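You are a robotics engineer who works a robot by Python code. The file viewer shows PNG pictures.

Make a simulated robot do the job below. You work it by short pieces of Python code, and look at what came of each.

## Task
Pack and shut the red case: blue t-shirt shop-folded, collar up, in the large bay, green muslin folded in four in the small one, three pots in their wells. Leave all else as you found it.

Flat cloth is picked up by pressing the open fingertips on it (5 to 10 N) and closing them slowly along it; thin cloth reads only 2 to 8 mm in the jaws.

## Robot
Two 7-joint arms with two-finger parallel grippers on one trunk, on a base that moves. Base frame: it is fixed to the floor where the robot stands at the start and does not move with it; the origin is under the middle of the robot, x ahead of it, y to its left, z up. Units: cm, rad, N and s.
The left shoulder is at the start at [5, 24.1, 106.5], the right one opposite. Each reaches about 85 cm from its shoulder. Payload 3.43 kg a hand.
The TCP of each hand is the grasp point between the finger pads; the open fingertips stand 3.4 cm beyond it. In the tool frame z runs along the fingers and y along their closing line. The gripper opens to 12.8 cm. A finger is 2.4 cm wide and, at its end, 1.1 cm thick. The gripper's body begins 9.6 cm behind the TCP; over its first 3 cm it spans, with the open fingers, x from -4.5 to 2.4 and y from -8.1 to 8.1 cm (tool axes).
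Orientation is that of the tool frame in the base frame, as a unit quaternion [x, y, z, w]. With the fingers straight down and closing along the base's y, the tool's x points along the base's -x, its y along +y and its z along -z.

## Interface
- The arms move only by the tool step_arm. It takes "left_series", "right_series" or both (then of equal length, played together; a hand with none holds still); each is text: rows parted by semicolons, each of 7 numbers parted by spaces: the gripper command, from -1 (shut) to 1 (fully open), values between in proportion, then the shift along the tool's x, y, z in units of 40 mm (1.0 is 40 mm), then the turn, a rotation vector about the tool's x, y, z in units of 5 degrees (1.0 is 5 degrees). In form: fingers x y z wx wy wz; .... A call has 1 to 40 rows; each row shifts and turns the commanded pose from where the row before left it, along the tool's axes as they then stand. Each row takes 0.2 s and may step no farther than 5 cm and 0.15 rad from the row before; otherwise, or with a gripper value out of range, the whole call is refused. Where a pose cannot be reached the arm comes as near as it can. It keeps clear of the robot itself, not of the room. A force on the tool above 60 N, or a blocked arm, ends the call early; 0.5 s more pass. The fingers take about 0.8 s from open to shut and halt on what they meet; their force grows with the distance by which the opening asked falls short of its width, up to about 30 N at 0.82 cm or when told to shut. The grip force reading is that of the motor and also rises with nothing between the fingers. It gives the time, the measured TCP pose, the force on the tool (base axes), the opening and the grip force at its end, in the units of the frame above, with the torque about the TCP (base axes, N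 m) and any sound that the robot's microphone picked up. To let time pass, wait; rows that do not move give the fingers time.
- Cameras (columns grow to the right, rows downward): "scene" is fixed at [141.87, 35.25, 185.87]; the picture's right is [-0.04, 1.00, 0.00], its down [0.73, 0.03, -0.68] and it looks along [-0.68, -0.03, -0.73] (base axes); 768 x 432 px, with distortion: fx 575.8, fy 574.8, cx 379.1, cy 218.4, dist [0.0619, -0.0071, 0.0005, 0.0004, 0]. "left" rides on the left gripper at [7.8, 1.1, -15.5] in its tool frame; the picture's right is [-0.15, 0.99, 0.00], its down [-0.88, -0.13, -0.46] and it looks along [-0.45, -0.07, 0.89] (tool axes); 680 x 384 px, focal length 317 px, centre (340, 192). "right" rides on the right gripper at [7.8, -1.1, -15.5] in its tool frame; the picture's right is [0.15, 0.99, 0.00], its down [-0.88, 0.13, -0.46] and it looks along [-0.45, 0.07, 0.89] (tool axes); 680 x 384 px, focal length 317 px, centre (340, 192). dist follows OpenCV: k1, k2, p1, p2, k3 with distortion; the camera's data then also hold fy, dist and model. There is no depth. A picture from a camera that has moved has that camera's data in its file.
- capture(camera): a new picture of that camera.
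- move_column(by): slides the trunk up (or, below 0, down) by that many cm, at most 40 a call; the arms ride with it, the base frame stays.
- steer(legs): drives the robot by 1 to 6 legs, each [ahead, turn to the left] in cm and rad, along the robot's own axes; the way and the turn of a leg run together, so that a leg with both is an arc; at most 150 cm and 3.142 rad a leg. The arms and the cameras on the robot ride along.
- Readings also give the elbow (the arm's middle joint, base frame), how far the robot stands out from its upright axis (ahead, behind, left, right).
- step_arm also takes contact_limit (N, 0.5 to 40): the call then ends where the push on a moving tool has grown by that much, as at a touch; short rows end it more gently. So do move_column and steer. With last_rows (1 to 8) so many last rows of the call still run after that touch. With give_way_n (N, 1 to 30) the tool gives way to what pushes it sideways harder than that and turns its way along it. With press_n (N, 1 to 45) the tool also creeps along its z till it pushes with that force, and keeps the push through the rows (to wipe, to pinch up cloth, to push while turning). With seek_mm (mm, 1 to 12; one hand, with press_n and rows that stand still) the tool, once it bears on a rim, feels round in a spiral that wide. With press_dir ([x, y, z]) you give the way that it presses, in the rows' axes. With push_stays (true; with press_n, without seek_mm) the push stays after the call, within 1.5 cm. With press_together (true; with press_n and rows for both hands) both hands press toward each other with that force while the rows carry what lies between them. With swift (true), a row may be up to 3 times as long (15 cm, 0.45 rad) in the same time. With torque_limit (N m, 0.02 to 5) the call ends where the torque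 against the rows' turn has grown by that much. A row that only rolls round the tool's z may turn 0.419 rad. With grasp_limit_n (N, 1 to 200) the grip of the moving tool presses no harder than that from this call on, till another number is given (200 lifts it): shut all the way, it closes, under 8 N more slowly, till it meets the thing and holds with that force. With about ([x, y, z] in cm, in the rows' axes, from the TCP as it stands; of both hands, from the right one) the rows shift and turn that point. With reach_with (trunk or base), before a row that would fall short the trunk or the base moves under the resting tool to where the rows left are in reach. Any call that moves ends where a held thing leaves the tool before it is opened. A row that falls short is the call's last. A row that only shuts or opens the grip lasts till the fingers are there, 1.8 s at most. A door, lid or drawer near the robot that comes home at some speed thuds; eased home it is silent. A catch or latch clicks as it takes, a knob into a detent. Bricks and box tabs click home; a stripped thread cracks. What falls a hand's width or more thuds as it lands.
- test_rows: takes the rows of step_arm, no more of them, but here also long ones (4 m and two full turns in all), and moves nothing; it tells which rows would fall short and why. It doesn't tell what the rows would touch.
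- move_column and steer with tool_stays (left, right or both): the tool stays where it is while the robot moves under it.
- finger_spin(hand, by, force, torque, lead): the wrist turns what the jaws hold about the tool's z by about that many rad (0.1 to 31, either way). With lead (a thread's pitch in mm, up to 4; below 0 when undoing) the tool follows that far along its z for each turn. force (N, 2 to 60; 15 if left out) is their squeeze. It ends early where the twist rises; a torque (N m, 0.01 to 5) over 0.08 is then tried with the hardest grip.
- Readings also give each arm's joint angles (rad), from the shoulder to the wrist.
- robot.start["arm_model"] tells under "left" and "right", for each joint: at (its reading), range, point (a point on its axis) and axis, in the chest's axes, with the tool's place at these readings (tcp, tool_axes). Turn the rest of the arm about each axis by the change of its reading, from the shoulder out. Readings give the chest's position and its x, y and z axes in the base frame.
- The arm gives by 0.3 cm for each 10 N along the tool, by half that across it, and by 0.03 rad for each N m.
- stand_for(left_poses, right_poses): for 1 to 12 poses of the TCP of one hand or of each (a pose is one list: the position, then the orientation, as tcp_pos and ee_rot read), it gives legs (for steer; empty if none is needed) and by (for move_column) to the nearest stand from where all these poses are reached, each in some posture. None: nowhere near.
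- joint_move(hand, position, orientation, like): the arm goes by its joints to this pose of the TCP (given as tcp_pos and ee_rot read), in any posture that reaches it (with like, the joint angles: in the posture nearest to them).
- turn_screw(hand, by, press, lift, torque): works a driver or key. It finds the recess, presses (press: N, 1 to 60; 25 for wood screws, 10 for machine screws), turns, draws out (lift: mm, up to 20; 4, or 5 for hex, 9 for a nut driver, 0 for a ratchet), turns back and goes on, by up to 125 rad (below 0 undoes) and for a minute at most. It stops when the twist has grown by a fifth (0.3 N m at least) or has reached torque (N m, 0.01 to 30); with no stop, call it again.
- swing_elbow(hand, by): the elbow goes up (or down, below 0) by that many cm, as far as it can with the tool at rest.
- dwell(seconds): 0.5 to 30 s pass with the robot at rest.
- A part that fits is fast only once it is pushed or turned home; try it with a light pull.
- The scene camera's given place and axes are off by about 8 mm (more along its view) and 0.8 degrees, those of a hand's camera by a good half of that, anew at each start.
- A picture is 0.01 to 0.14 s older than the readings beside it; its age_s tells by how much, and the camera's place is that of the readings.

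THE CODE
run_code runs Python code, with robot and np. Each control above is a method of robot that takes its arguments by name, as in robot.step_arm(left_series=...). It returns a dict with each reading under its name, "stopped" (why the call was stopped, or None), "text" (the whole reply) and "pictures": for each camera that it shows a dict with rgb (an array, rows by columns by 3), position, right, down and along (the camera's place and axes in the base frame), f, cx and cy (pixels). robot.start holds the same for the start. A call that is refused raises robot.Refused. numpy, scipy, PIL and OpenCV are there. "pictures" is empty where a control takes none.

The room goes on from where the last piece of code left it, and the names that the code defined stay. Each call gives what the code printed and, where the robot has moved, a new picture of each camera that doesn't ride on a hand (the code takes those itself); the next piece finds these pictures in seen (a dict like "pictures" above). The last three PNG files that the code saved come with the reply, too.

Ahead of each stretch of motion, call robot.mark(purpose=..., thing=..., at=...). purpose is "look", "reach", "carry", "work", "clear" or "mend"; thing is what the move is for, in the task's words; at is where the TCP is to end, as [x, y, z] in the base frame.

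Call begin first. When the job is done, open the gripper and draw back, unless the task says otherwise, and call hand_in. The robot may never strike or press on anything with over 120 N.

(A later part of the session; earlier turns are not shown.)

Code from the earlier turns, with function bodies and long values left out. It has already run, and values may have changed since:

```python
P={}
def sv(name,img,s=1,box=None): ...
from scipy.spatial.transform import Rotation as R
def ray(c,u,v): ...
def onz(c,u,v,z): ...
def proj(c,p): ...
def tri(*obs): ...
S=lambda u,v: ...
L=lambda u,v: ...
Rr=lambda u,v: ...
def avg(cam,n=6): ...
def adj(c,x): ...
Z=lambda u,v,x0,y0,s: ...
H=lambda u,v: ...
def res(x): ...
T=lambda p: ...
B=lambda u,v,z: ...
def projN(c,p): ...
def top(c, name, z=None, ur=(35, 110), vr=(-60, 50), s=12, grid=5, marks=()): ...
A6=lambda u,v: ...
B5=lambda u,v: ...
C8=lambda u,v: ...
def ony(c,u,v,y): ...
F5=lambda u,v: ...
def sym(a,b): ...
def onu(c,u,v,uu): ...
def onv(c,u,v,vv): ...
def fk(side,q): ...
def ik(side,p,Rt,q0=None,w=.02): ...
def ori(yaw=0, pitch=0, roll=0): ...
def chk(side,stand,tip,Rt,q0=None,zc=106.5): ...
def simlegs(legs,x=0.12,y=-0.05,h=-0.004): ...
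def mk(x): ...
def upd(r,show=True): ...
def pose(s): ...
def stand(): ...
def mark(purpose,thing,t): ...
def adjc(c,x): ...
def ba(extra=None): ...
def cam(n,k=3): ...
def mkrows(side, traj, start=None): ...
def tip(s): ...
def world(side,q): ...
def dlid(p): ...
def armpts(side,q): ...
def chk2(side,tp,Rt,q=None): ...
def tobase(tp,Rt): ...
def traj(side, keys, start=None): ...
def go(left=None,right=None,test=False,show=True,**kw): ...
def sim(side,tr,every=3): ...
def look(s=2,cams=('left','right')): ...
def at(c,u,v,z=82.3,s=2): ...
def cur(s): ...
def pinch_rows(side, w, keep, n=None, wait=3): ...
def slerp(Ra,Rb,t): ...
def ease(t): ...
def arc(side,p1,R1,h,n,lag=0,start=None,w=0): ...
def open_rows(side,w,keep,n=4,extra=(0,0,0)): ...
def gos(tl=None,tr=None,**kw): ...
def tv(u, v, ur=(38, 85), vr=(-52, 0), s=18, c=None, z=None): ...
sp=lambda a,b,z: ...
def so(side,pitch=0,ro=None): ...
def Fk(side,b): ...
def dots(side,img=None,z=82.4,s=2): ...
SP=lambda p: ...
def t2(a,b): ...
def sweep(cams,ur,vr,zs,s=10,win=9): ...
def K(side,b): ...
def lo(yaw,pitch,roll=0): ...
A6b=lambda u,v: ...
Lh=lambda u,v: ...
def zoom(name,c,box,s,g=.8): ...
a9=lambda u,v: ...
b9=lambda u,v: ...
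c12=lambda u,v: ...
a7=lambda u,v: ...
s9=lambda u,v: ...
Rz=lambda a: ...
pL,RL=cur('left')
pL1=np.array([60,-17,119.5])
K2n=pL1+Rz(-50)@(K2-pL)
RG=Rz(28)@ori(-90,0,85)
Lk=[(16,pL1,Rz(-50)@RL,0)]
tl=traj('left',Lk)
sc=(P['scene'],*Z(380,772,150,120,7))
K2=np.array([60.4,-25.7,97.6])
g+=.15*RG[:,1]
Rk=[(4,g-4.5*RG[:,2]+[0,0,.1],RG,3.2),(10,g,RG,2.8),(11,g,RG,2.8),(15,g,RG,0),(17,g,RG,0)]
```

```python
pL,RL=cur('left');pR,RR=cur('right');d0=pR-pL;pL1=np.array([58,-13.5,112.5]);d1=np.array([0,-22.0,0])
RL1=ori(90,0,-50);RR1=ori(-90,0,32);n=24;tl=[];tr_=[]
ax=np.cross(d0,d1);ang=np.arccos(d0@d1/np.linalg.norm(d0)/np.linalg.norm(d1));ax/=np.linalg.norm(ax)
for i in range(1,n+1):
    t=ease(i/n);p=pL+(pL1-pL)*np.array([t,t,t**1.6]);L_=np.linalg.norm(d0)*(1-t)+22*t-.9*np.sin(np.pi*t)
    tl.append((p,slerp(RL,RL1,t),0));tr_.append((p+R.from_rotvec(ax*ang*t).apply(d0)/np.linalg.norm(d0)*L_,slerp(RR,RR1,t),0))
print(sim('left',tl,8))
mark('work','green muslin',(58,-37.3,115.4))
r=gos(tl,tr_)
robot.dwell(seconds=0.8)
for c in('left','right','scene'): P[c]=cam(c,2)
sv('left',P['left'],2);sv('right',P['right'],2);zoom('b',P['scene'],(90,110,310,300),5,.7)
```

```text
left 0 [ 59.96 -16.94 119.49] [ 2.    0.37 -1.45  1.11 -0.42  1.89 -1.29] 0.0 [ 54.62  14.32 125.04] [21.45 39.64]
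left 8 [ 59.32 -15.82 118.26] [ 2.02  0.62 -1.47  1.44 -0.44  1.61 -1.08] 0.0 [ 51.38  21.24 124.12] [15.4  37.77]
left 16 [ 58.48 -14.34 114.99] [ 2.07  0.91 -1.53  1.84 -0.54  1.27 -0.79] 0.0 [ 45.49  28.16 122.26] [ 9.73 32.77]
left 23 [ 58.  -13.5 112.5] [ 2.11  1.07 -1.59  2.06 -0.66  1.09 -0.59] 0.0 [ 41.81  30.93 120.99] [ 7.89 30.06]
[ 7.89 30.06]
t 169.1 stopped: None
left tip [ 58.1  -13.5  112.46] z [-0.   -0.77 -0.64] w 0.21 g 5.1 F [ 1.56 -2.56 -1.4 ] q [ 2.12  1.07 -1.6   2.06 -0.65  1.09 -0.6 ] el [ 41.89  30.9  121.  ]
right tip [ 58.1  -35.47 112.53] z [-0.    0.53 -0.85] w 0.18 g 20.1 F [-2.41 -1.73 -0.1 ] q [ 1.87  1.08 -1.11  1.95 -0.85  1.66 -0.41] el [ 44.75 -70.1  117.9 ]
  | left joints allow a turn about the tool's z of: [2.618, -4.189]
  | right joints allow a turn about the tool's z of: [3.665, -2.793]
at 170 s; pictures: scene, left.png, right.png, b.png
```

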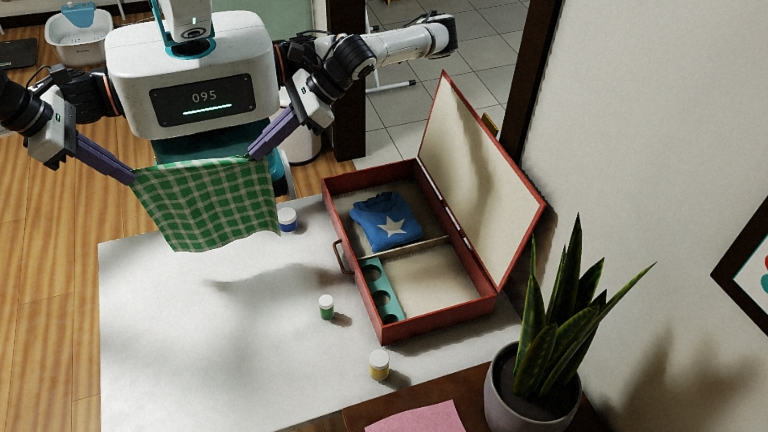

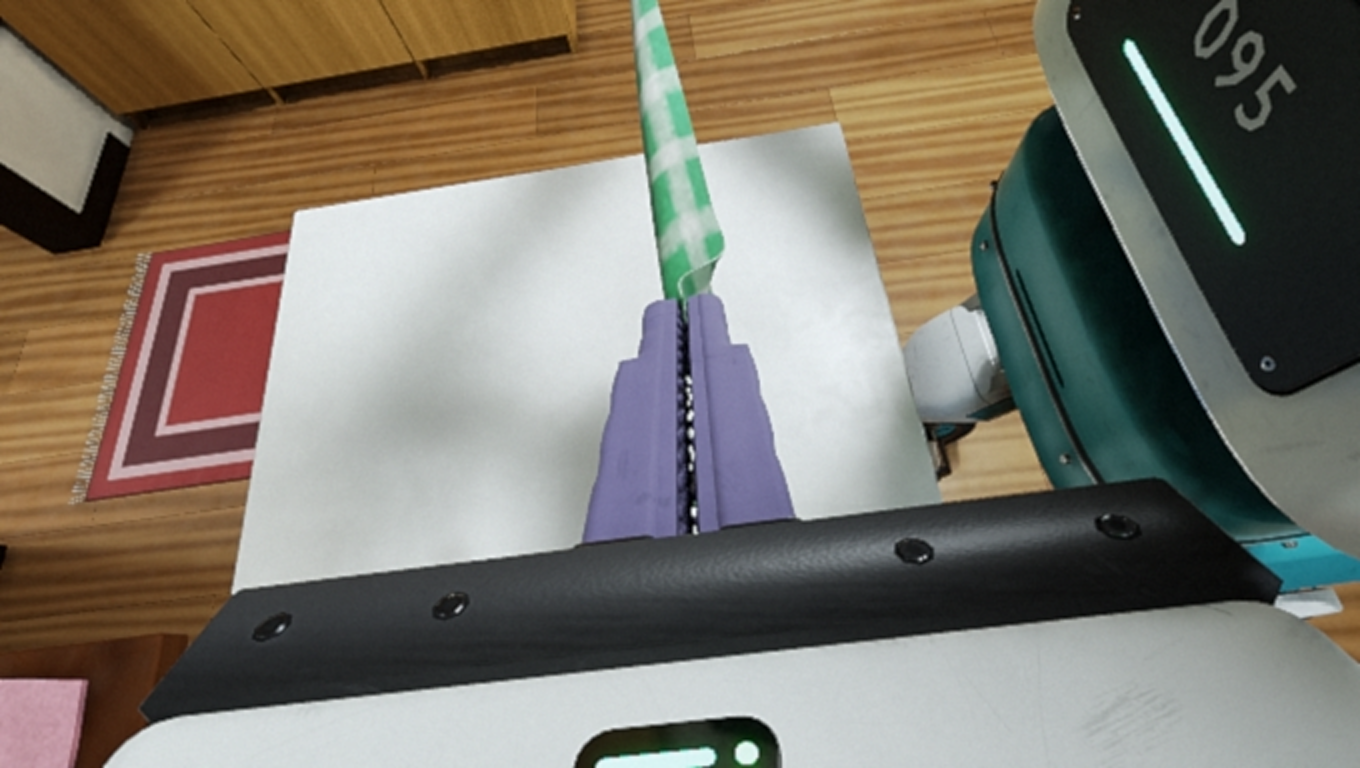

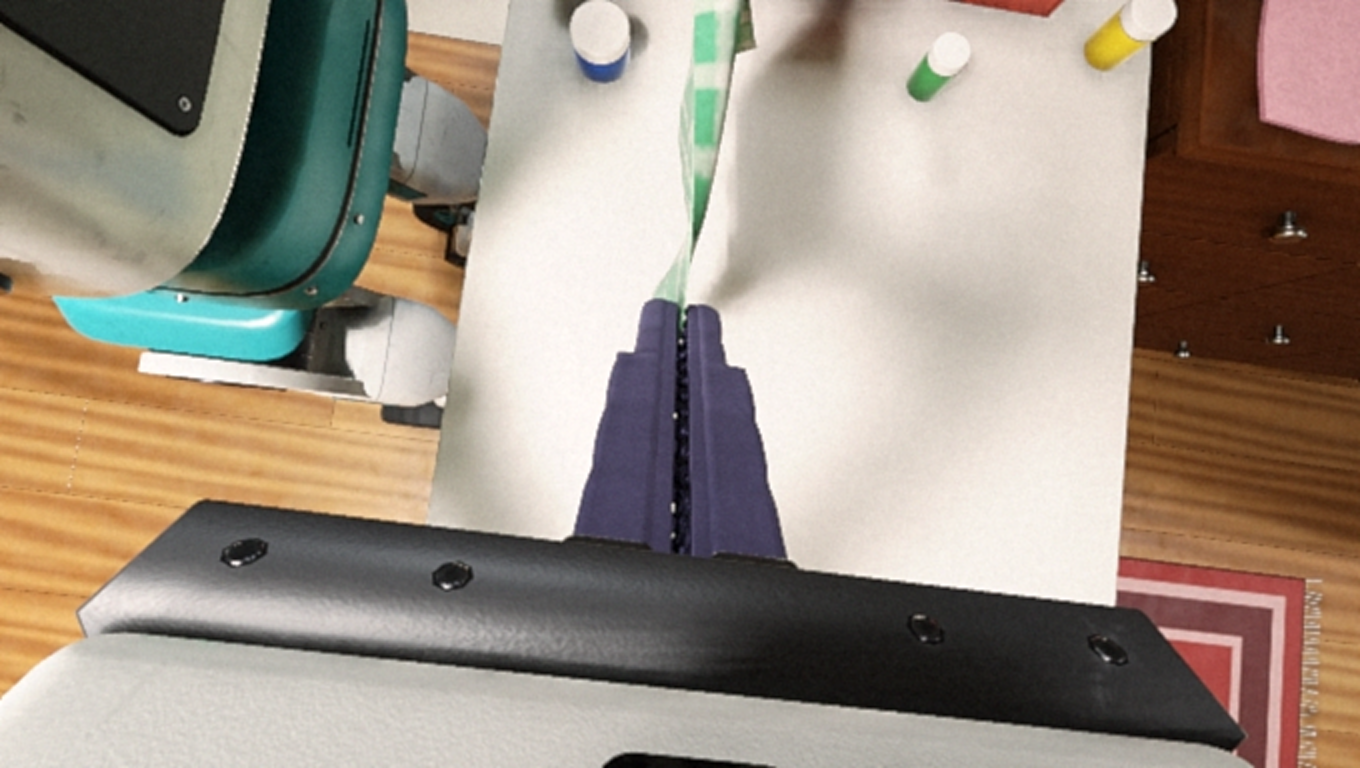

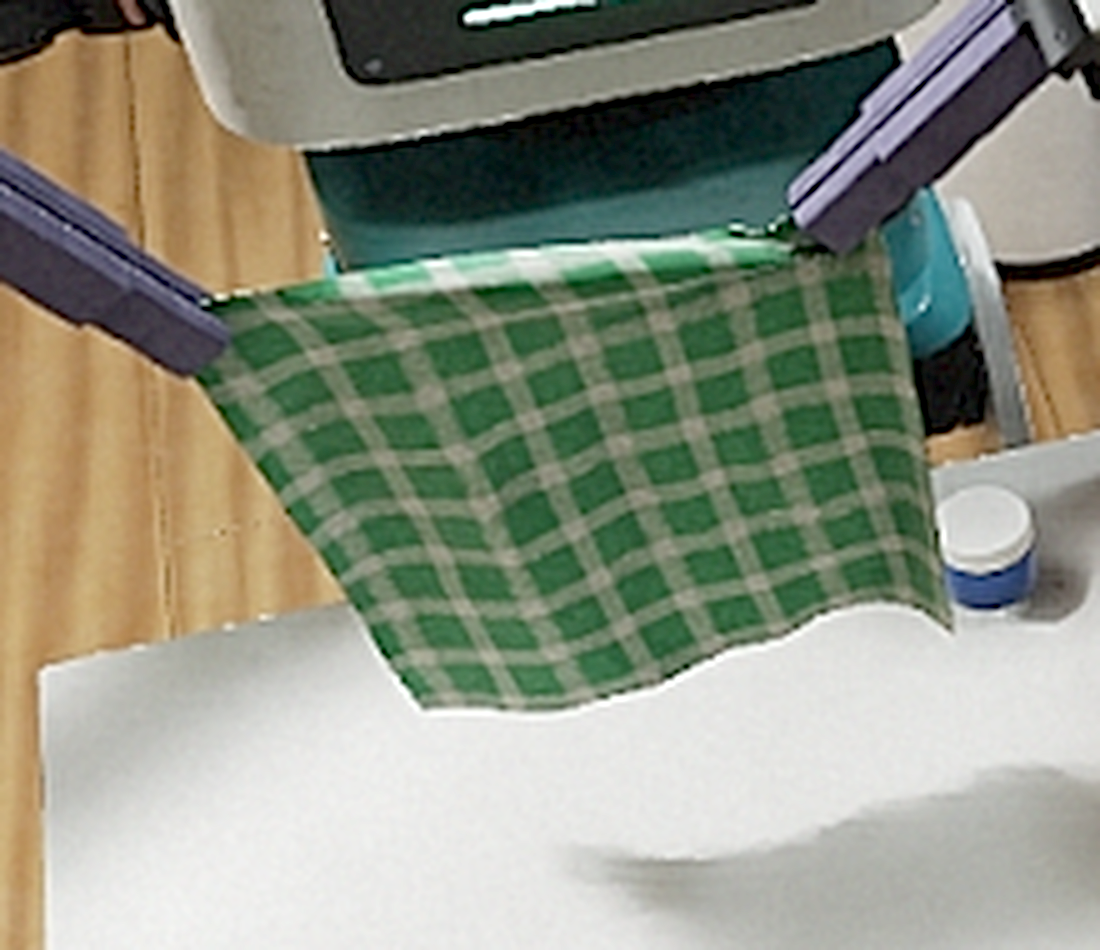

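```python
for n,q in [('BR',(422,710)),('BM',(660,680)),('BL',(950,633)),('TL',(882,232)),('midL',(920,420)),('midR',(310,545)),('topmid',(520,250))]:
    print(n,T(onu(P['scene'],*Z(*q,90,110,5),58)))
print(T(tri((P['scene'],*Z(950,633,90,110,5)),(P['right'],*H(757,48)))[0]))
def both(keys,sep=22.0):
    return traj('left',[(k[0],np.array(k[1])+[0,sep/2,0],ori(90,k[2],-k[3]),0) for k in keys]),traj('right',[(k[0],np.array(k[1])+[0,-sep/2,0],ori(-90,k[2],k[4]),0) for k in keys])
keys=[(6,(57,-29,111),0,38,32),(10,(58,-30,107.5),-3,32,32),(20,(68,-30,99),-10,30,30),(26,(74,-30,95.5),-10,30,30),(32,(68,-30,91),5,30,30),(40,(62,-30,84),20,30,30)]
tl,tr_=both(keys);go(tl,tr_,test=True);print(sim('left',tl,4))
```

```text
BR [ 58.   -32.85  90.79]
BM [ 58.   -23.34  89.14]
BL [ 58.   -10.8   87.68]
TL [ 58.   -10.87 111.44]
midL [ 58.   -10.6  101.09]
midR [ 58.   -34.53 101.59]
topmid [ 58.   -23.94 114.04]
[ 62.05 -11.25  92.2 ]
every row is in reach
left 0 [ 58.01 -13.78 112.41] [ 2.13  1.05 -1.6   2.06 -0.66  1.09 -0.59] 0.0 [ 42.08  30.63 121.4 ] [ 8.27 30.56]
left 4 [ 57.08 -17.41 111.38] [ 2.22  0.85 -1.64  2.04 -0.73  1.1  -0.4 ] 0.0 [ 45.06  26.78 125.62] [13.36 37.36]
left 8 [ 57.64 -18.91 108.46] [ 2.22  0.7  -1.69  1.97 -0.77  1.14 -0.37] 0.0 [ 47.59  23.42 127.25] [16.43 40.69]
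left 12 [ 60.07 -19.   104.82] [ 2.13  0.64 -1.73  1.88 -0.79  1.15 -0.47] 0.0 [ 49.89  21.96 125.77] [16.11 40.22]
left 16 [ 64.6  -19.   101.29] [ 2.    0.56 -1.76  1.68 -0.79  1.21 -0.62] 0.0 [ 52.64  19.76 123.49] [16.11 39.51]
left 20 [ 69.14 -19.    98.36] [ 1.91  0.48 -1.78  1.48 -0.8   1.25 -0.76] 0.0 [ 54.7   17.5  121.44] [16.88 38.91]
left 24 [ 73.69 -19.    96.12] [ 1.83  0.38 -1.79  1.25 -0.8   1.3  -0.88] 0.0 [ 56.39  14.8  119.59] [18.62 38.5 ]
left 28 [ 71.65 -19.    93.36] [ 1.86  0.49 -1.84  1.53 -0.91  1.08 -0.75] 0.0 [ 55.01  17.91 119.77] [15.79 37.88]
left 32 [ 67.08 -19.    90.08] [ 1.97  0.6  -2.01  1.97 -1.28  0.73 -0.33] 0.0 [ 52.52  20.95 121.94] [14.23 37.34]
left 36 [ 63.29 -19.    85.65] [ 1.9   0.61 -2.08  2.26 -2.01  0.68  0.34] 0.0 [ 52.9   21.4  119.99] [12.77 36.85]
left 39 [ 62. -19.  84.] [ 1.8   0.62 -2.06  2.33 -2.26  0.78  0.53] 0.0 [ 53.5   21.46 117.49] [11.64 36.71]
[ 8.27 30.56]
at 170 s; pictures: scene
```

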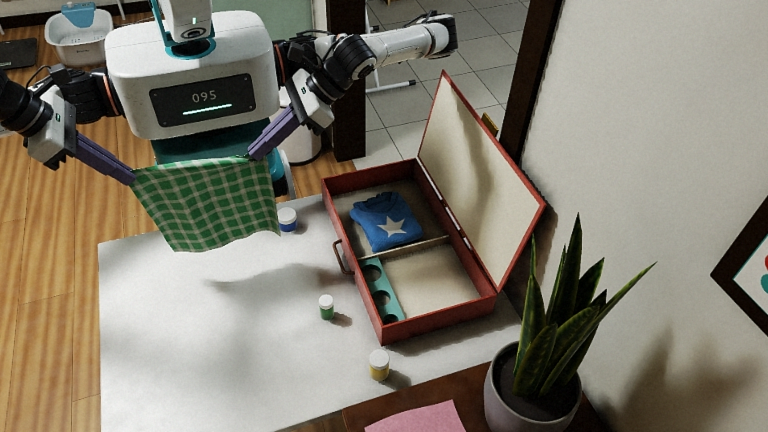

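```python
keys=[(7,(66,-29,111.5),3,38,32),(14,(80,-29,108),12,33,31),(17,(81,-29,105.3),14,32,30),(21,(77.5,-29,102.5),14,32,30),(27,(70,-29,98.5),12,32,30),(34,(62,-29,94.5),8,32,30)]
tl,tr_=both(keys,22.2);m=sim('left',tl,8);print(m)
mark('work','green muslin',(61.5,-41.8,97.4))
assert m[0]>7.8
r=gos(tl,tr_)
for c in('left','right','scene'): P[c]=cam(c,2)
sv('left',P['left'],2);sv('right',P['right'],2);zoom('b',P['scene'],(90,170,310,370),5,.7)
```

```text
left 0 [ 58.36 -13.74 112.44] [ 2.12  1.04 -1.6   2.04 -0.66  1.09 -0.59] 0.0 [ 42.2   30.58 121.38] [ 8.25 30.49]
left 8 [ 70.04 -17.9  110.86] [ 2.14  0.62 -1.71  1.62 -0.82  1.17 -0.59] 0.0 [ 49.93  21.45 126.34] [16.88 39.37]
left 16 [ 81.  -17.9 105.3] [ 2.03  0.47 -1.8   1.38 -0.99  1.06 -0.69] 0.0 [ 53.46  17.31 124.69] [18.79 39.02]
left 24 [ 72.55 -17.9   99.78] [ 2.08  0.63 -1.9   1.82 -1.12  0.87 -0.45] 0.0 [ 50.88  21.61 124.51] [15.41 37.36]
left 32 [ 62.3  -17.9   94.65] [ 2.11  0.72 -1.99  2.17 -1.26  0.74 -0.22] 0.0 [ 49.06  23.98 124.22] [13.63 36.23]
left 33 [ 62.  -17.9  94.5] [ 2.11  0.72 -1.99  2.18 -1.27  0.74 -0.21] 0.0 [ 49.03  24.02 124.2 ] [13.59 36.2 ]
[ 8.25 30.49]
t 177.1 stopped: None
left tip [ 62.05 -17.94  94.53] z [ 0.14 -0.53 -0.84] w 0.23 g 5.8 F [ 2.74 -3.67 -2.7 ] q [ 2.09  0.74 -1.98  2.19 -1.29  0.75 -0.2 ] el [ 49.2   24.12 123.9 ]
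right tip [ 62.13 -40.03  94.46] z [ 0.14  0.49 -0.86] w 0.18 g 19.6 F [1.05 2.92 2.4 ] q [ 1.42  1.39 -1.22  2.21 -1.23  1.26 -0.71] el [ 36.99 -73.92 112.1 ]
  | left joints allow a turn about the tool's z of: [2.793, -4.014]
  | right joints allow a turn about the tool's z of: [3.665, -2.269]
at 177 s; pictures: scene, left.png, right.png, b.png
```

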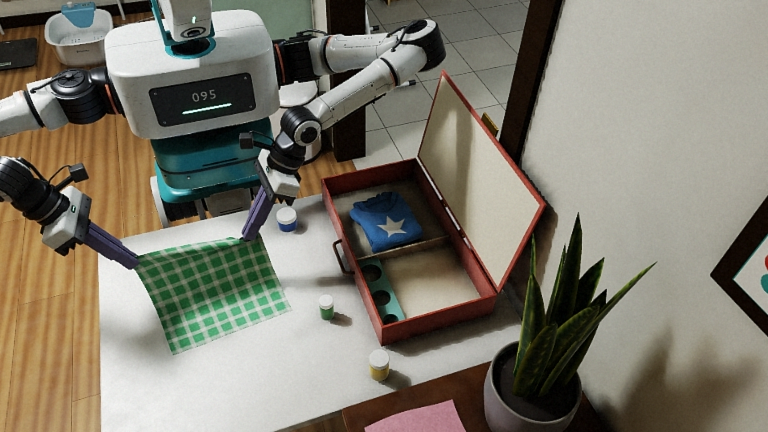

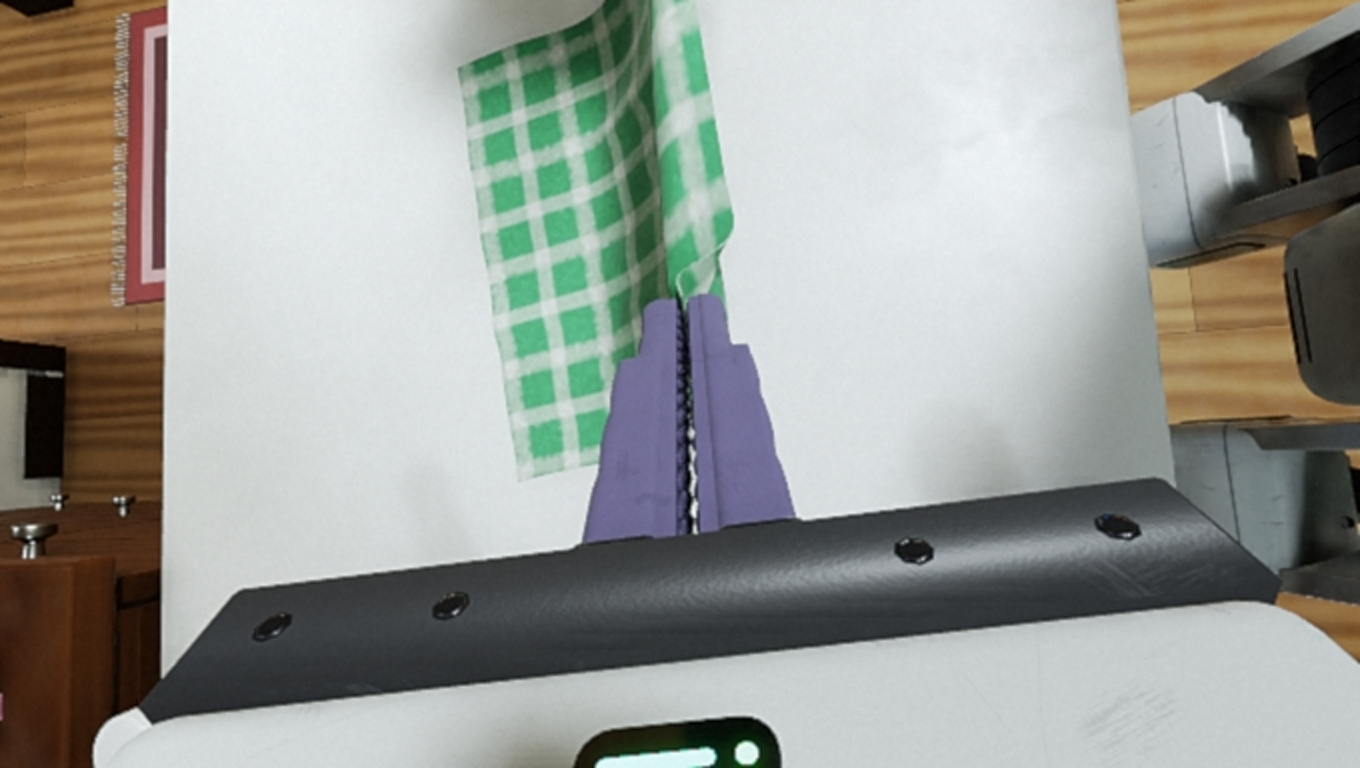

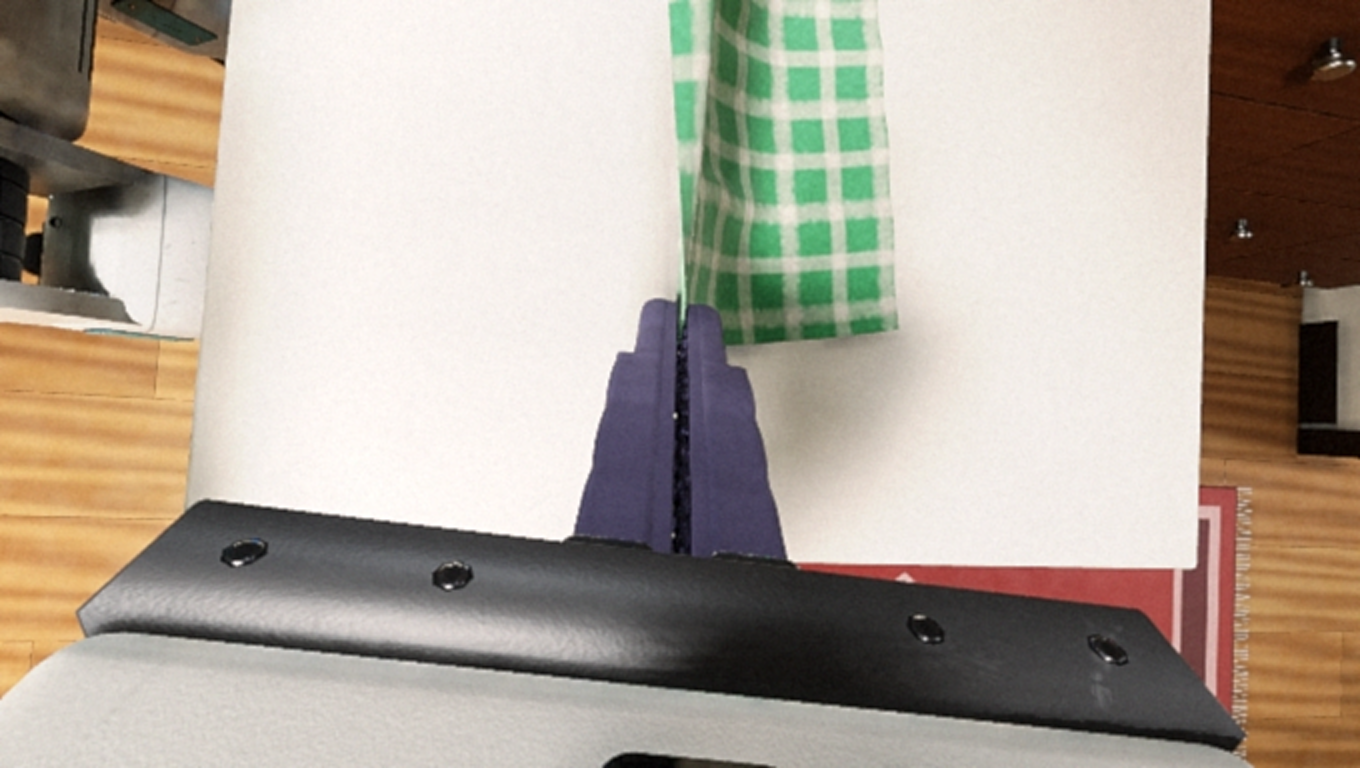

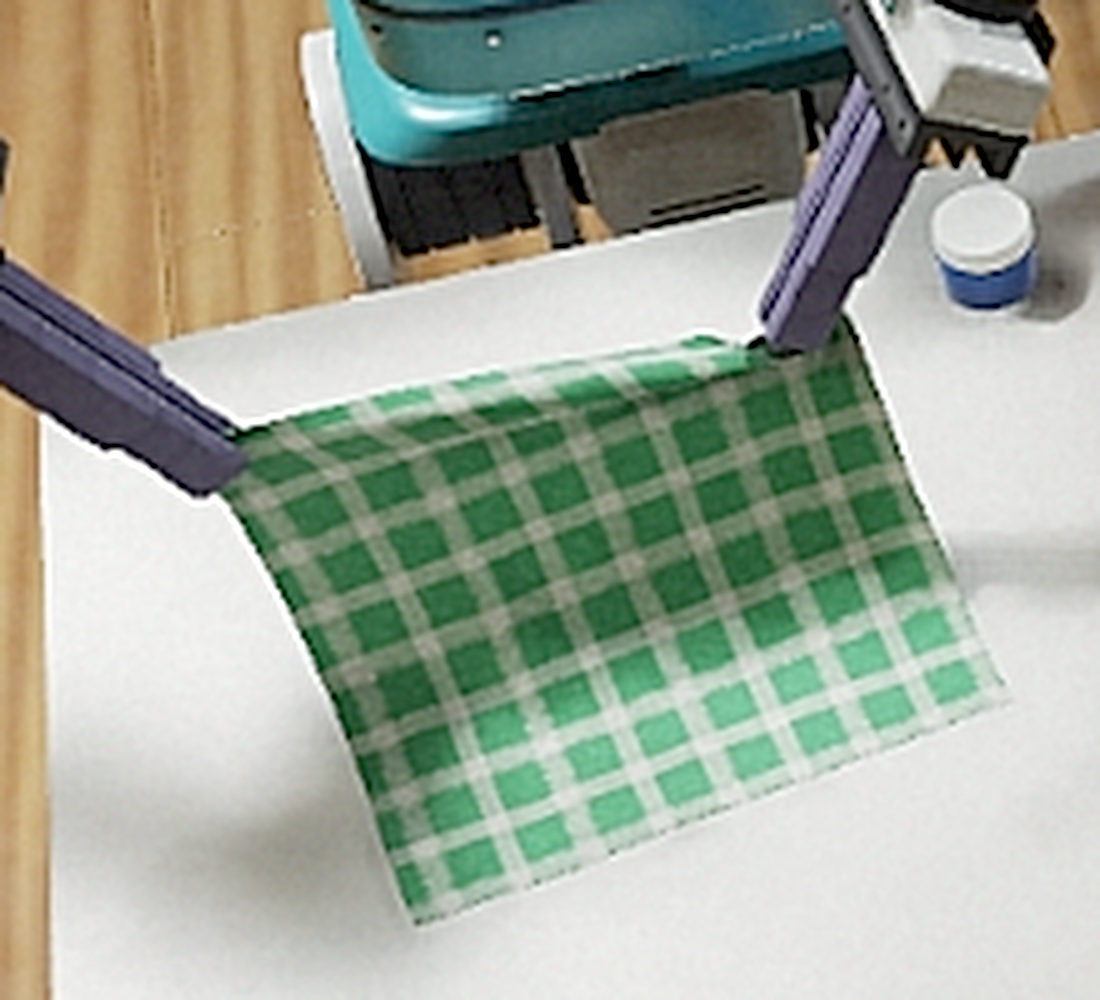

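```python
BRs=[at('left',458,67,82.2),at('right',899,329,82.2),T(onz(P['scene'],*Z(415,925,90,170,5),82.2))];BLs=[at('left',520,482,82.2),T(onz(P['scene'],*Z(1012,703,90,170,5),82.2))]
print(np.array(BRs),np.array(BLs));BR=np.mean(BRs,0);BL=np.mean(BLs,0);print(np.linalg.norm(BR-BL),np.degrees(np.arctan2(BR[0]-BL[0],BL[1]-BR[1])))
top(P['scene'],'a',82.2,(58,82),(-44,-12),30,2)
print(T(onu(P['scene'],*Z(850,318,90,170,5),61.8)))
```

```text
[[ 76.84 -36.99  82.2 ]
 [ 77.42 -36.96  82.2 ]
 [ 76.94 -36.96  82.2 ]] [[ 73.89 -12.35  82.2 ]
 [ 74.38 -12.38  82.2 ]]
24.777554821217446 6.787046071513865
[ 61.8  -15.16  94.39]
at 177 s; pictures: a.png
```

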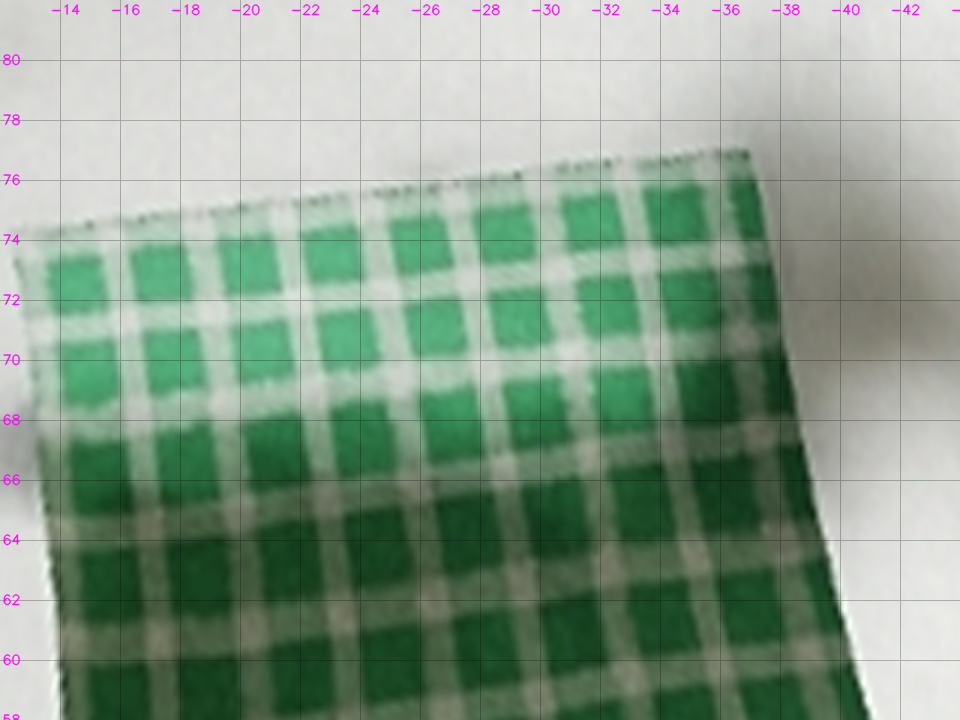

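```python
MA=6.8
Lk=[(4,(62.3,-17.3,92.3),ori(90,2,-35),0),(10,(66.3,-16.2,89.7),Rz(5)@ori(90,-8,-38),0),(15,(69.8,-15.4,86.3),Rz(8)@ori(90,-16,-40),0),(19,(70.9,-15.1,84.2),Rz(9)@ori(90,-18,-40),0)]
Rk=[(4,(63.6,-39.2,92.8),ori(-90,2,30),0),(10,(69.2,-37.8,90.3),Rz(5)@ori(-90,-10,28),0),(15,(73.7,-36.8,86.3),Rz(8)@ori(-90,-22,25),0),(19,(75.0,-36.5,83.8),Rz(9)@ori(-90,-25,24),0)]
tl=traj('left',Lk);m=sim('left',tl,6);assert m[0]>10
mark('work','green muslin',(76.5,-37.5,86.6))
r=gos(tl,traj('right',Rk))
for c in('left','right','scene'): P[c]=cam(c,2)
sv('left',P['left'],2);sv('right',P['right'],2);top(P['scene'],'a',82.5,(56,82),(-44,-8),30,2)
```

```text
left 0 [ 62.07 -17.87  94.27] [ 2.08  0.73 -1.97  2.17 -1.27  0.75 -0.24] 0.0 [ 49.24  24.25 123.57] [12.95 35.95]
left 6 [ 63.87 -16.75  91.03] [ 1.86  0.77 -1.91  1.98 -1.04  0.82 -0.6 ] 0.0 [ 50.32  25.21 118.54] [ 8.78 32.3 ]
left 12 [ 68.62 -15.67  87.67] [ 1.65  0.69 -1.83  1.61 -0.84  0.99 -0.92] 0.0 [ 52.72  23.21 114.08] [ 9.14 29.21]
left 18 [ 70.9 -15.1  84.2] [ 1.55  0.61 -1.81  1.39 -0.77  1.08 -1.06] 0.0 [ 54.18  21.15 111.36] [10.68 27.65]
Traceback (most recent call last):
  File "code65", line 5, in <module>
    tl=traj('left',Lk);m=sim('left',tl,6);assert m[0]>10
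                                                 ^^^^^^^
AssertionError
at 177 s; pictures: none, as the robot has not moved
```

```python
r=upd(robot.swing_elbow(hand='left',by=6))
tl=traj('left',Lk);m=sim('left',tl,6);assert m[0]>11
r=gos(tl,traj('right',Rk))
for c in('left','right','scene'): P[c]=cam(c,2)
sv('left',P['left'],2);sv('right',P['right'],2);top(P['scene'],'a',82.5,(56,82),(-44,-8),30,2)
```

```text
t 178.1 stopped: None
left tip [ 61.96 -17.95  94.5 ] z [ 0.14 -0.53 -0.84] w 0.23 g 5.5 F [ 2.14 -3.   -1.8 ] q [ 2.35  0.62 -2.26  2.2  -1.05  0.53 -0.36] el [ 47.56  21.33 129.8 ]
right tip [ 62.1  -40.05  94.43] z [ 0.14  0.5  -0.86] w 0.18 g 19.8 F [0.53 3.23 1.8 ] q [ 1.42  1.39 -1.22  2.21 -1.23  1.26 -0.71] el [ 36.99 -73.92 112.  ]
left 0 [ 61.98 -17.88  94.25] [ 2.32  0.62 -2.25  2.18 -1.04  0.54 -0.39] 0.0 [ 47.65  21.62 129.31] [18.84 35.91]
left 6 [ 63.9  -16.75  91.03] [ 2.04  0.71 -2.14  1.97 -0.85  0.7  -0.73] 0.0 [ 50.1   23.78 122.61] [12.54 32.31]
left 12 [ 68.62 -15.67  87.67] [ 1.79  0.65 -2.02  1.61 -0.67  0.91 -1.02] 0.0 [ 52.97  22.34 117.13] [10.7  29.21]
left 18 [ 70.9 -15.1  84.2] [ 1.66  0.58 -1.99  1.39 -0.61  1.01 -1.15] 0.0 [ 54.62  20.41 113.98] [11.87 27.65]
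Traceback (most recent call last):
  File "code66", line 3, in <module>
    tl=traj('left',Lk);m=sim('left',tl,6);assert m[0]>11
                                                 ^^^^^^^
AssertionError
at 178 s; pictures: scene
```

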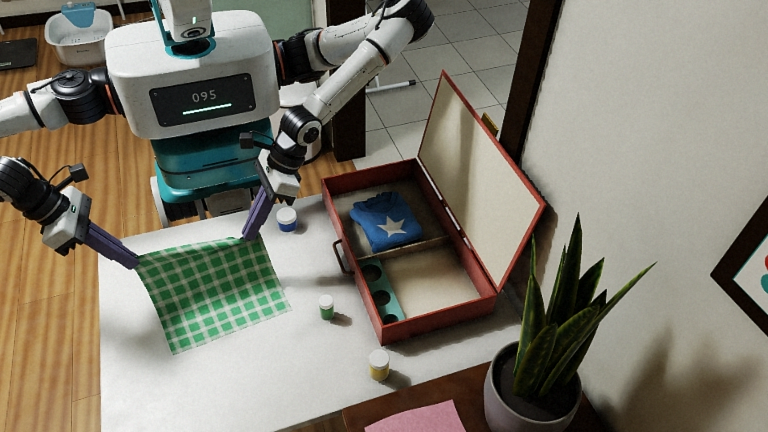

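```python
Lk=[(4,(62.3,-17.3,92.3),ori(90,2,-33),0),(10,(66.3,-16.2,89.7),Rz(5)@ori(90,-8,-35),0),(15,(69.8,-15.4,86.3),Rz(8)@ori(90,-16,-38),0),(19,(70.9,-15.1,84.2),Rz(9)@ori(90,-18,-39),0)]
tl=traj('left',Lk);m=sim('left',tl,6);print(m);assert m[0]>10.5
r=gos(tl,traj('right',Rk))
for c in('left','right','scene'): P[c]=cam(c,2)
sv('left',P['left'],2);sv('right',P['right'],2);top(P['scene'],'a',82.5,(56,82),(-44,-8),30,2)
```

```text
left 0 [ 61.98 -17.88  94.25] [ 2.32  0.62 -2.25  2.18 -1.04  0.54 -0.38] 0.0 [ 47.66  21.52 129.4 ] [18.95 36.01]
left 6 [ 63.9  -16.75  91.03] [ 2.07  0.67 -2.15  1.97 -0.86  0.72 -0.69] 0.0 [ 50.44  22.78 123.66] [13.99 33.47]
left 12 [ 68.62 -15.67  87.67] [ 1.82  0.62 -2.04  1.61 -0.68  0.93 -0.98] 0.0 [ 53.32  21.59 117.98] [11.7  30.26]
left 18 [ 70.9 -15.1  84.2] [ 1.67  0.57 -2.    1.39 -0.62  1.02 -1.13] 0.0 [ 54.75  20.16 114.28] [12.18 28.04]
[11.7  28.04]
t 182.7 stopped: None
left tip [ 70.84 -14.94  84.19] z [-0.21 -0.63 -0.74] w 0.23 g 5.1 F [ 0.52 -0.85 -3.7 ] q [ 1.68  0.58 -2.01  1.41 -0.62  1.01 -1.13] el [ 54.78  20.28 114.6 ]
right tip [ 74.86 -36.48  83.81] z [-0.47  0.3  -0.83] w 0.18 g 20.6 F [-3.01  0.01  4.  ] q [ 1.44  0.35 -1.48  0.67 -1.21  1.87 -1.44] el [ 58.75 -52.23 108.6 ]
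  | left joints allow a turn about the tool's z of: [2.094, -4.538]
  | right joints allow a turn about the tool's z of: [4.538, -1.571]
at 183 s; pictures: scene, left.png, right.png, a.png
```

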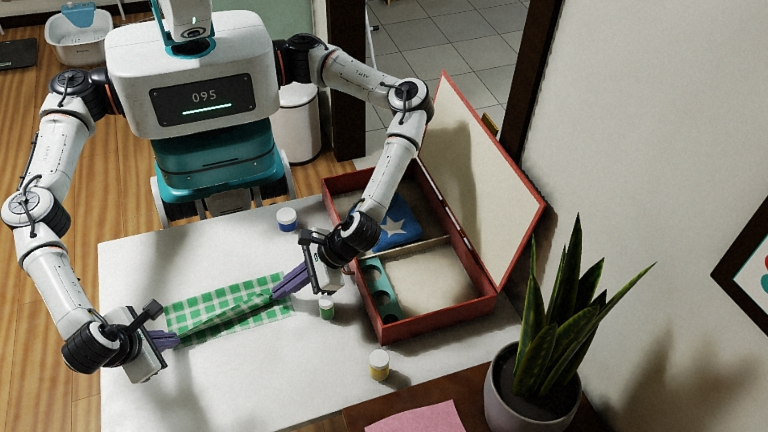

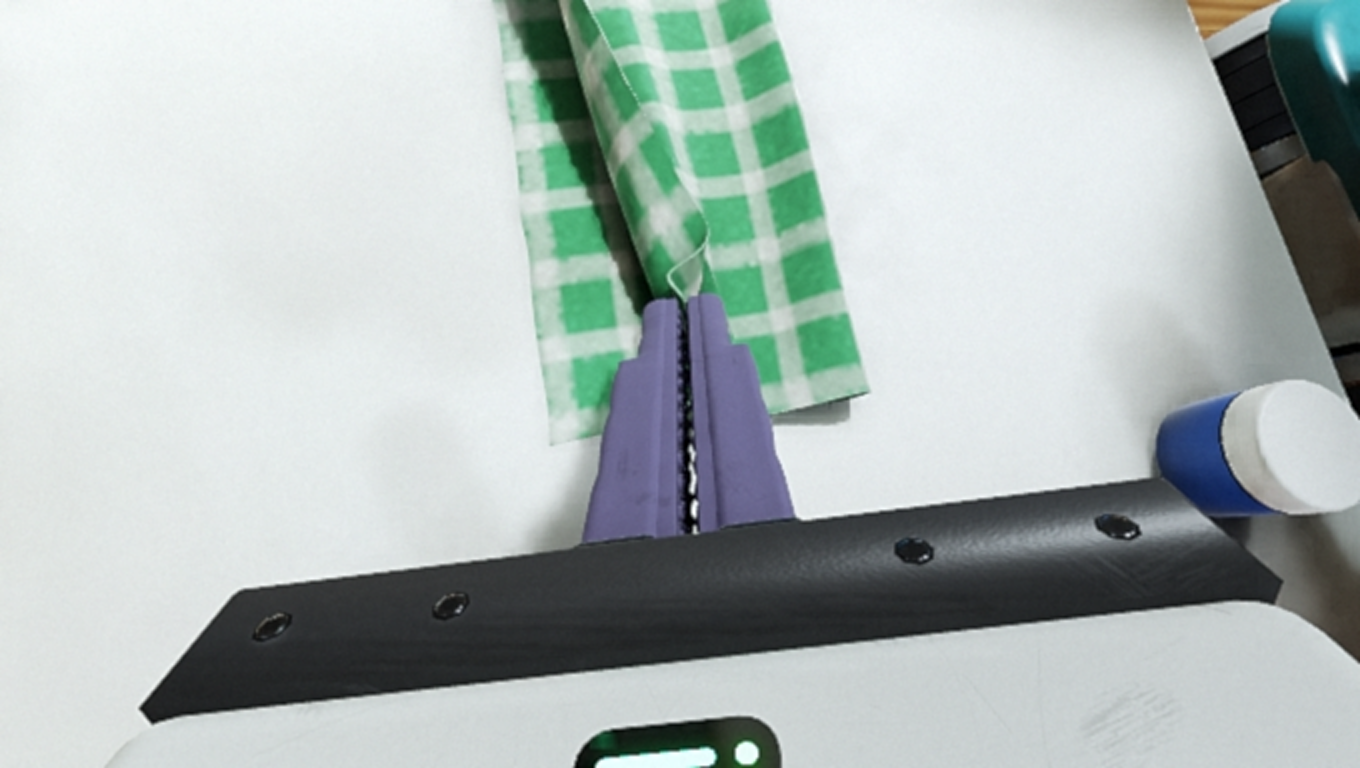

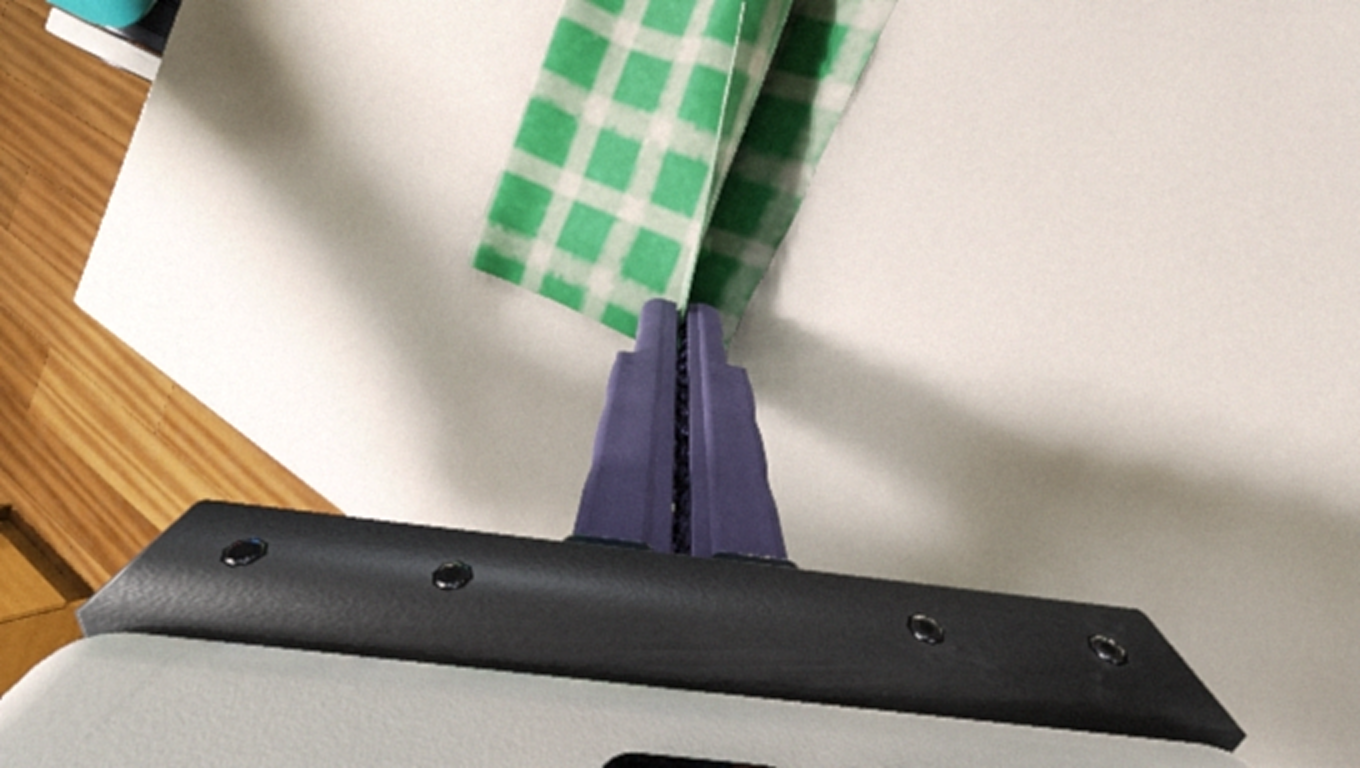

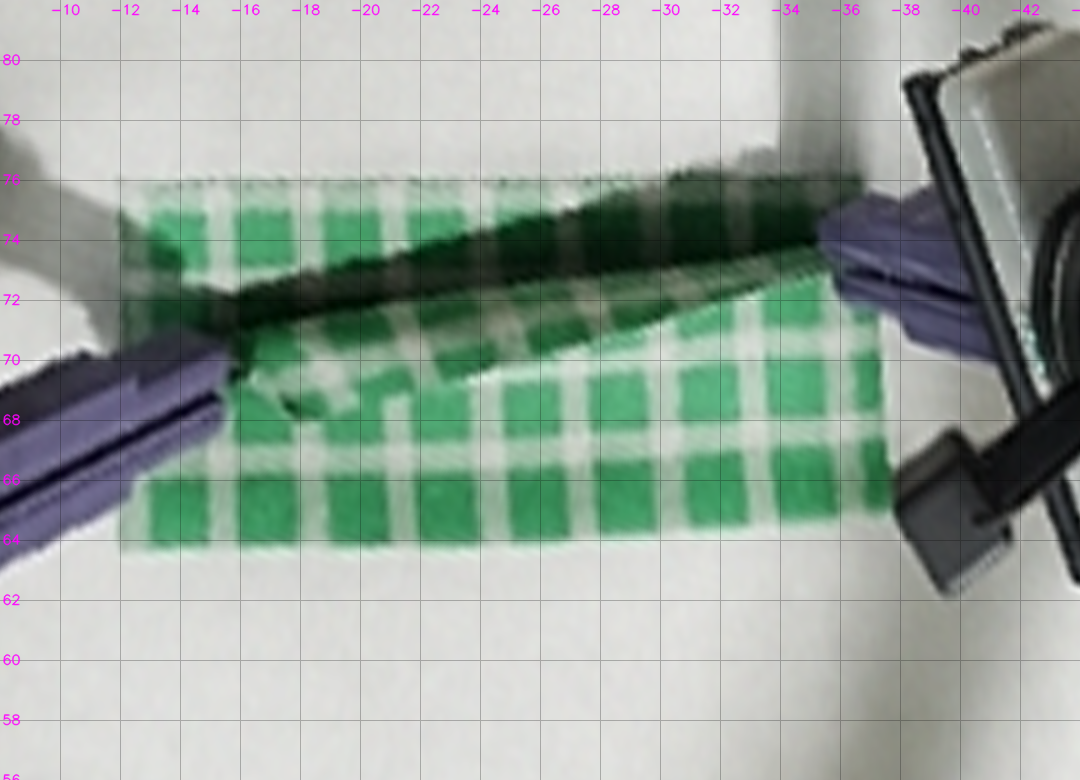

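```python
tvv=lambda u,v:tv(u,v,(56,82),(-44,-8),30,P['scene'],82.5)
print('BL',at('left',551,445,82.2),T(onz(*tvv(120,185),82.2)),'BR',T(onz(*tvv(865,172),82.2)),'edge r',at('right',735,335,82.2),at('right',893,5,82.2))
for n,a,b in[('crease L',tvv(120,552),(P['left'],*H(870,392))),('crease R',tvv(893,512),(P['right'],*H(473,266)))]:
    p,e=tri(a,b);print(n,T(p),e)
print([at('left',870,392,z) for z in(82.6,83)],[at('right',473,266,z) for z in(82.6,83)])
top(P['left'],'a',82.6,(60,80),(-30,-8),40,1);top(P['right'],'b',82.6,(60,80),(-42,-22),40,1)
```

```text
BL [ 75.52 -11.89  82.2 ] [ 75.62 -11.99  82.2 ] BR [ 76.05 -36.9   82.2 ] edge r [ 76.22 -35.5   82.2 ] [ 75.9  -23.47  82.2 ]
crease L [ 64.19 -12.09  83.31] [0.02, 0.02]
crease R [ 63.4  -38.12  80.37] [0.11, 0.11]
[array([ 63.81, -12.23,  82.6 ]), array([ 64.02, -12.16,  83.  ])] [array([ 65.29, -37.81,  82.6 ]), array([ 65.61, -37.76,  83.  ])]
at 183 s; pictures: a.png, b.png
```

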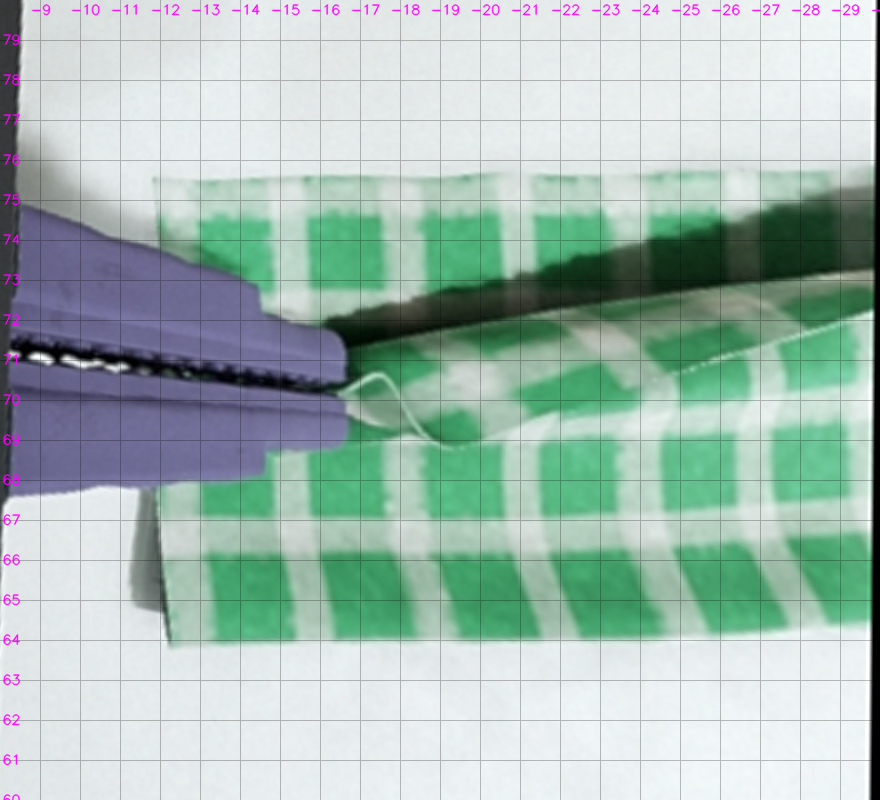

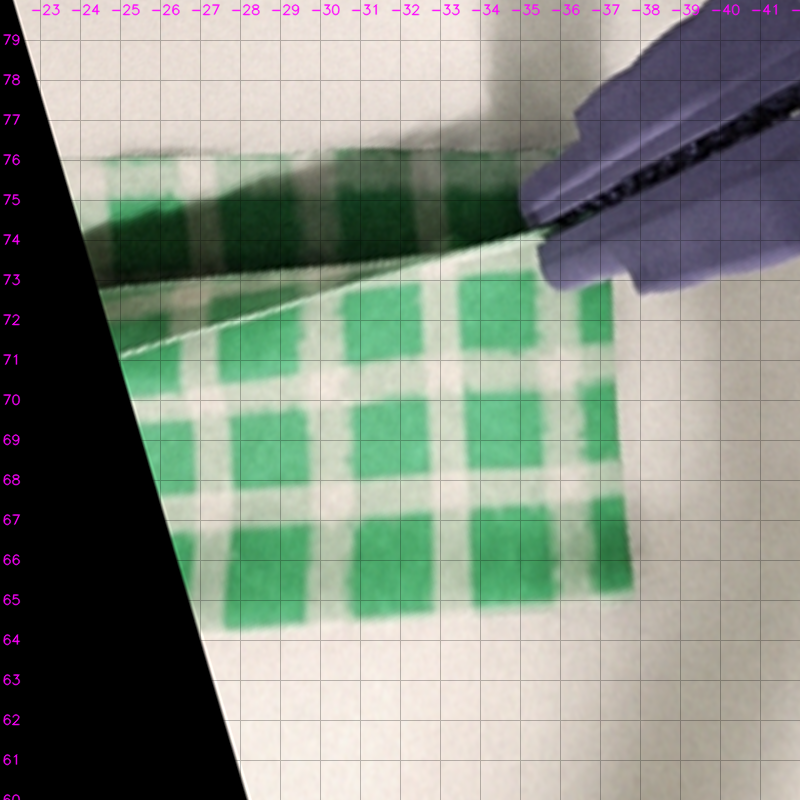

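```python
Lk=[(4,(69.0,-14.8,86.0),Rz(7)@ori(90,-20,-39),0),(8,(69.9,-14.7,84.1),Rz(6)@ori(90,-22,-39),0)]
Rk=[(4,(72.3,-36.5,85.8),Rz(6)@ori(-90,-27,24),0),(8,(73.2,-36.5,83.7),Rz(4)@ori(-90,-28,24),0)]
tl=traj('left',Lk);tr_=traj('right',Rk);print(sim('left',tl,7))
r=gos(tl,tr_,show=False)
P['scene']=cam('scene',2);top(P['scene'],'b',82.5,(56,82),(-44,-8),30,2)
mark('clear','green muslin',(74,-38,88))
r=gos(open_rows('left',4.0,-1,4,(1.0,.6,.8)),open_rows('right',3.0,1,4,(1.2,-.4,.8)))
for c in('left','right','scene'): P[c]=cam(c,2)
sv('left',P['left'],2);top(P['scene'],'a',82.5,(56,82),(-44,-8),30,2)
```

```text
left 0 [ 70.55 -14.92  84.47] [ 1.68  0.57 -2.01  1.41 -0.61  1.02 -1.13] 0.0 [ 54.64  20.31 114.64] [12.1  28.07]
left 7 [ 69.9 -14.7  84.1] [ 1.64  0.52 -1.99  1.29 -0.58  1.16 -1.22] 0.0 [ 55.49  18.9  113.5 ] [13.28 28.07]
[11.84 28.07]
t 186.0 stopped: None
left tip [ 69.19 -13.83  85.4 ] z [-0.32 -0.62 -0.72] w 3.98 g 0.0 F [ 2.36 -0.83 -3.1 ] q [ 1.66  0.58 -1.97  1.35 -0.59  1.17 -1.2 ] el [ 54.93  20.12 114.1 ]
right tip [ 73.27 -37.17  85.1 ] z [-0.5   0.33 -0.8 ] w 3.04 g 0.1 F [-1.47  0.37 -0.3 ] q [ 1.43  0.44 -1.46  0.78 -1.17  1.88 -1.31] el [ 57.98 -54.71 108.6 ]
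  | left joints allow a turn about the tool's z of: [1.92, -4.538]
  | right joints allow a turn about the tool's z of: [4.363, -1.571]
at 186 s; pictures: scene, b.png, left.png, a.png
```

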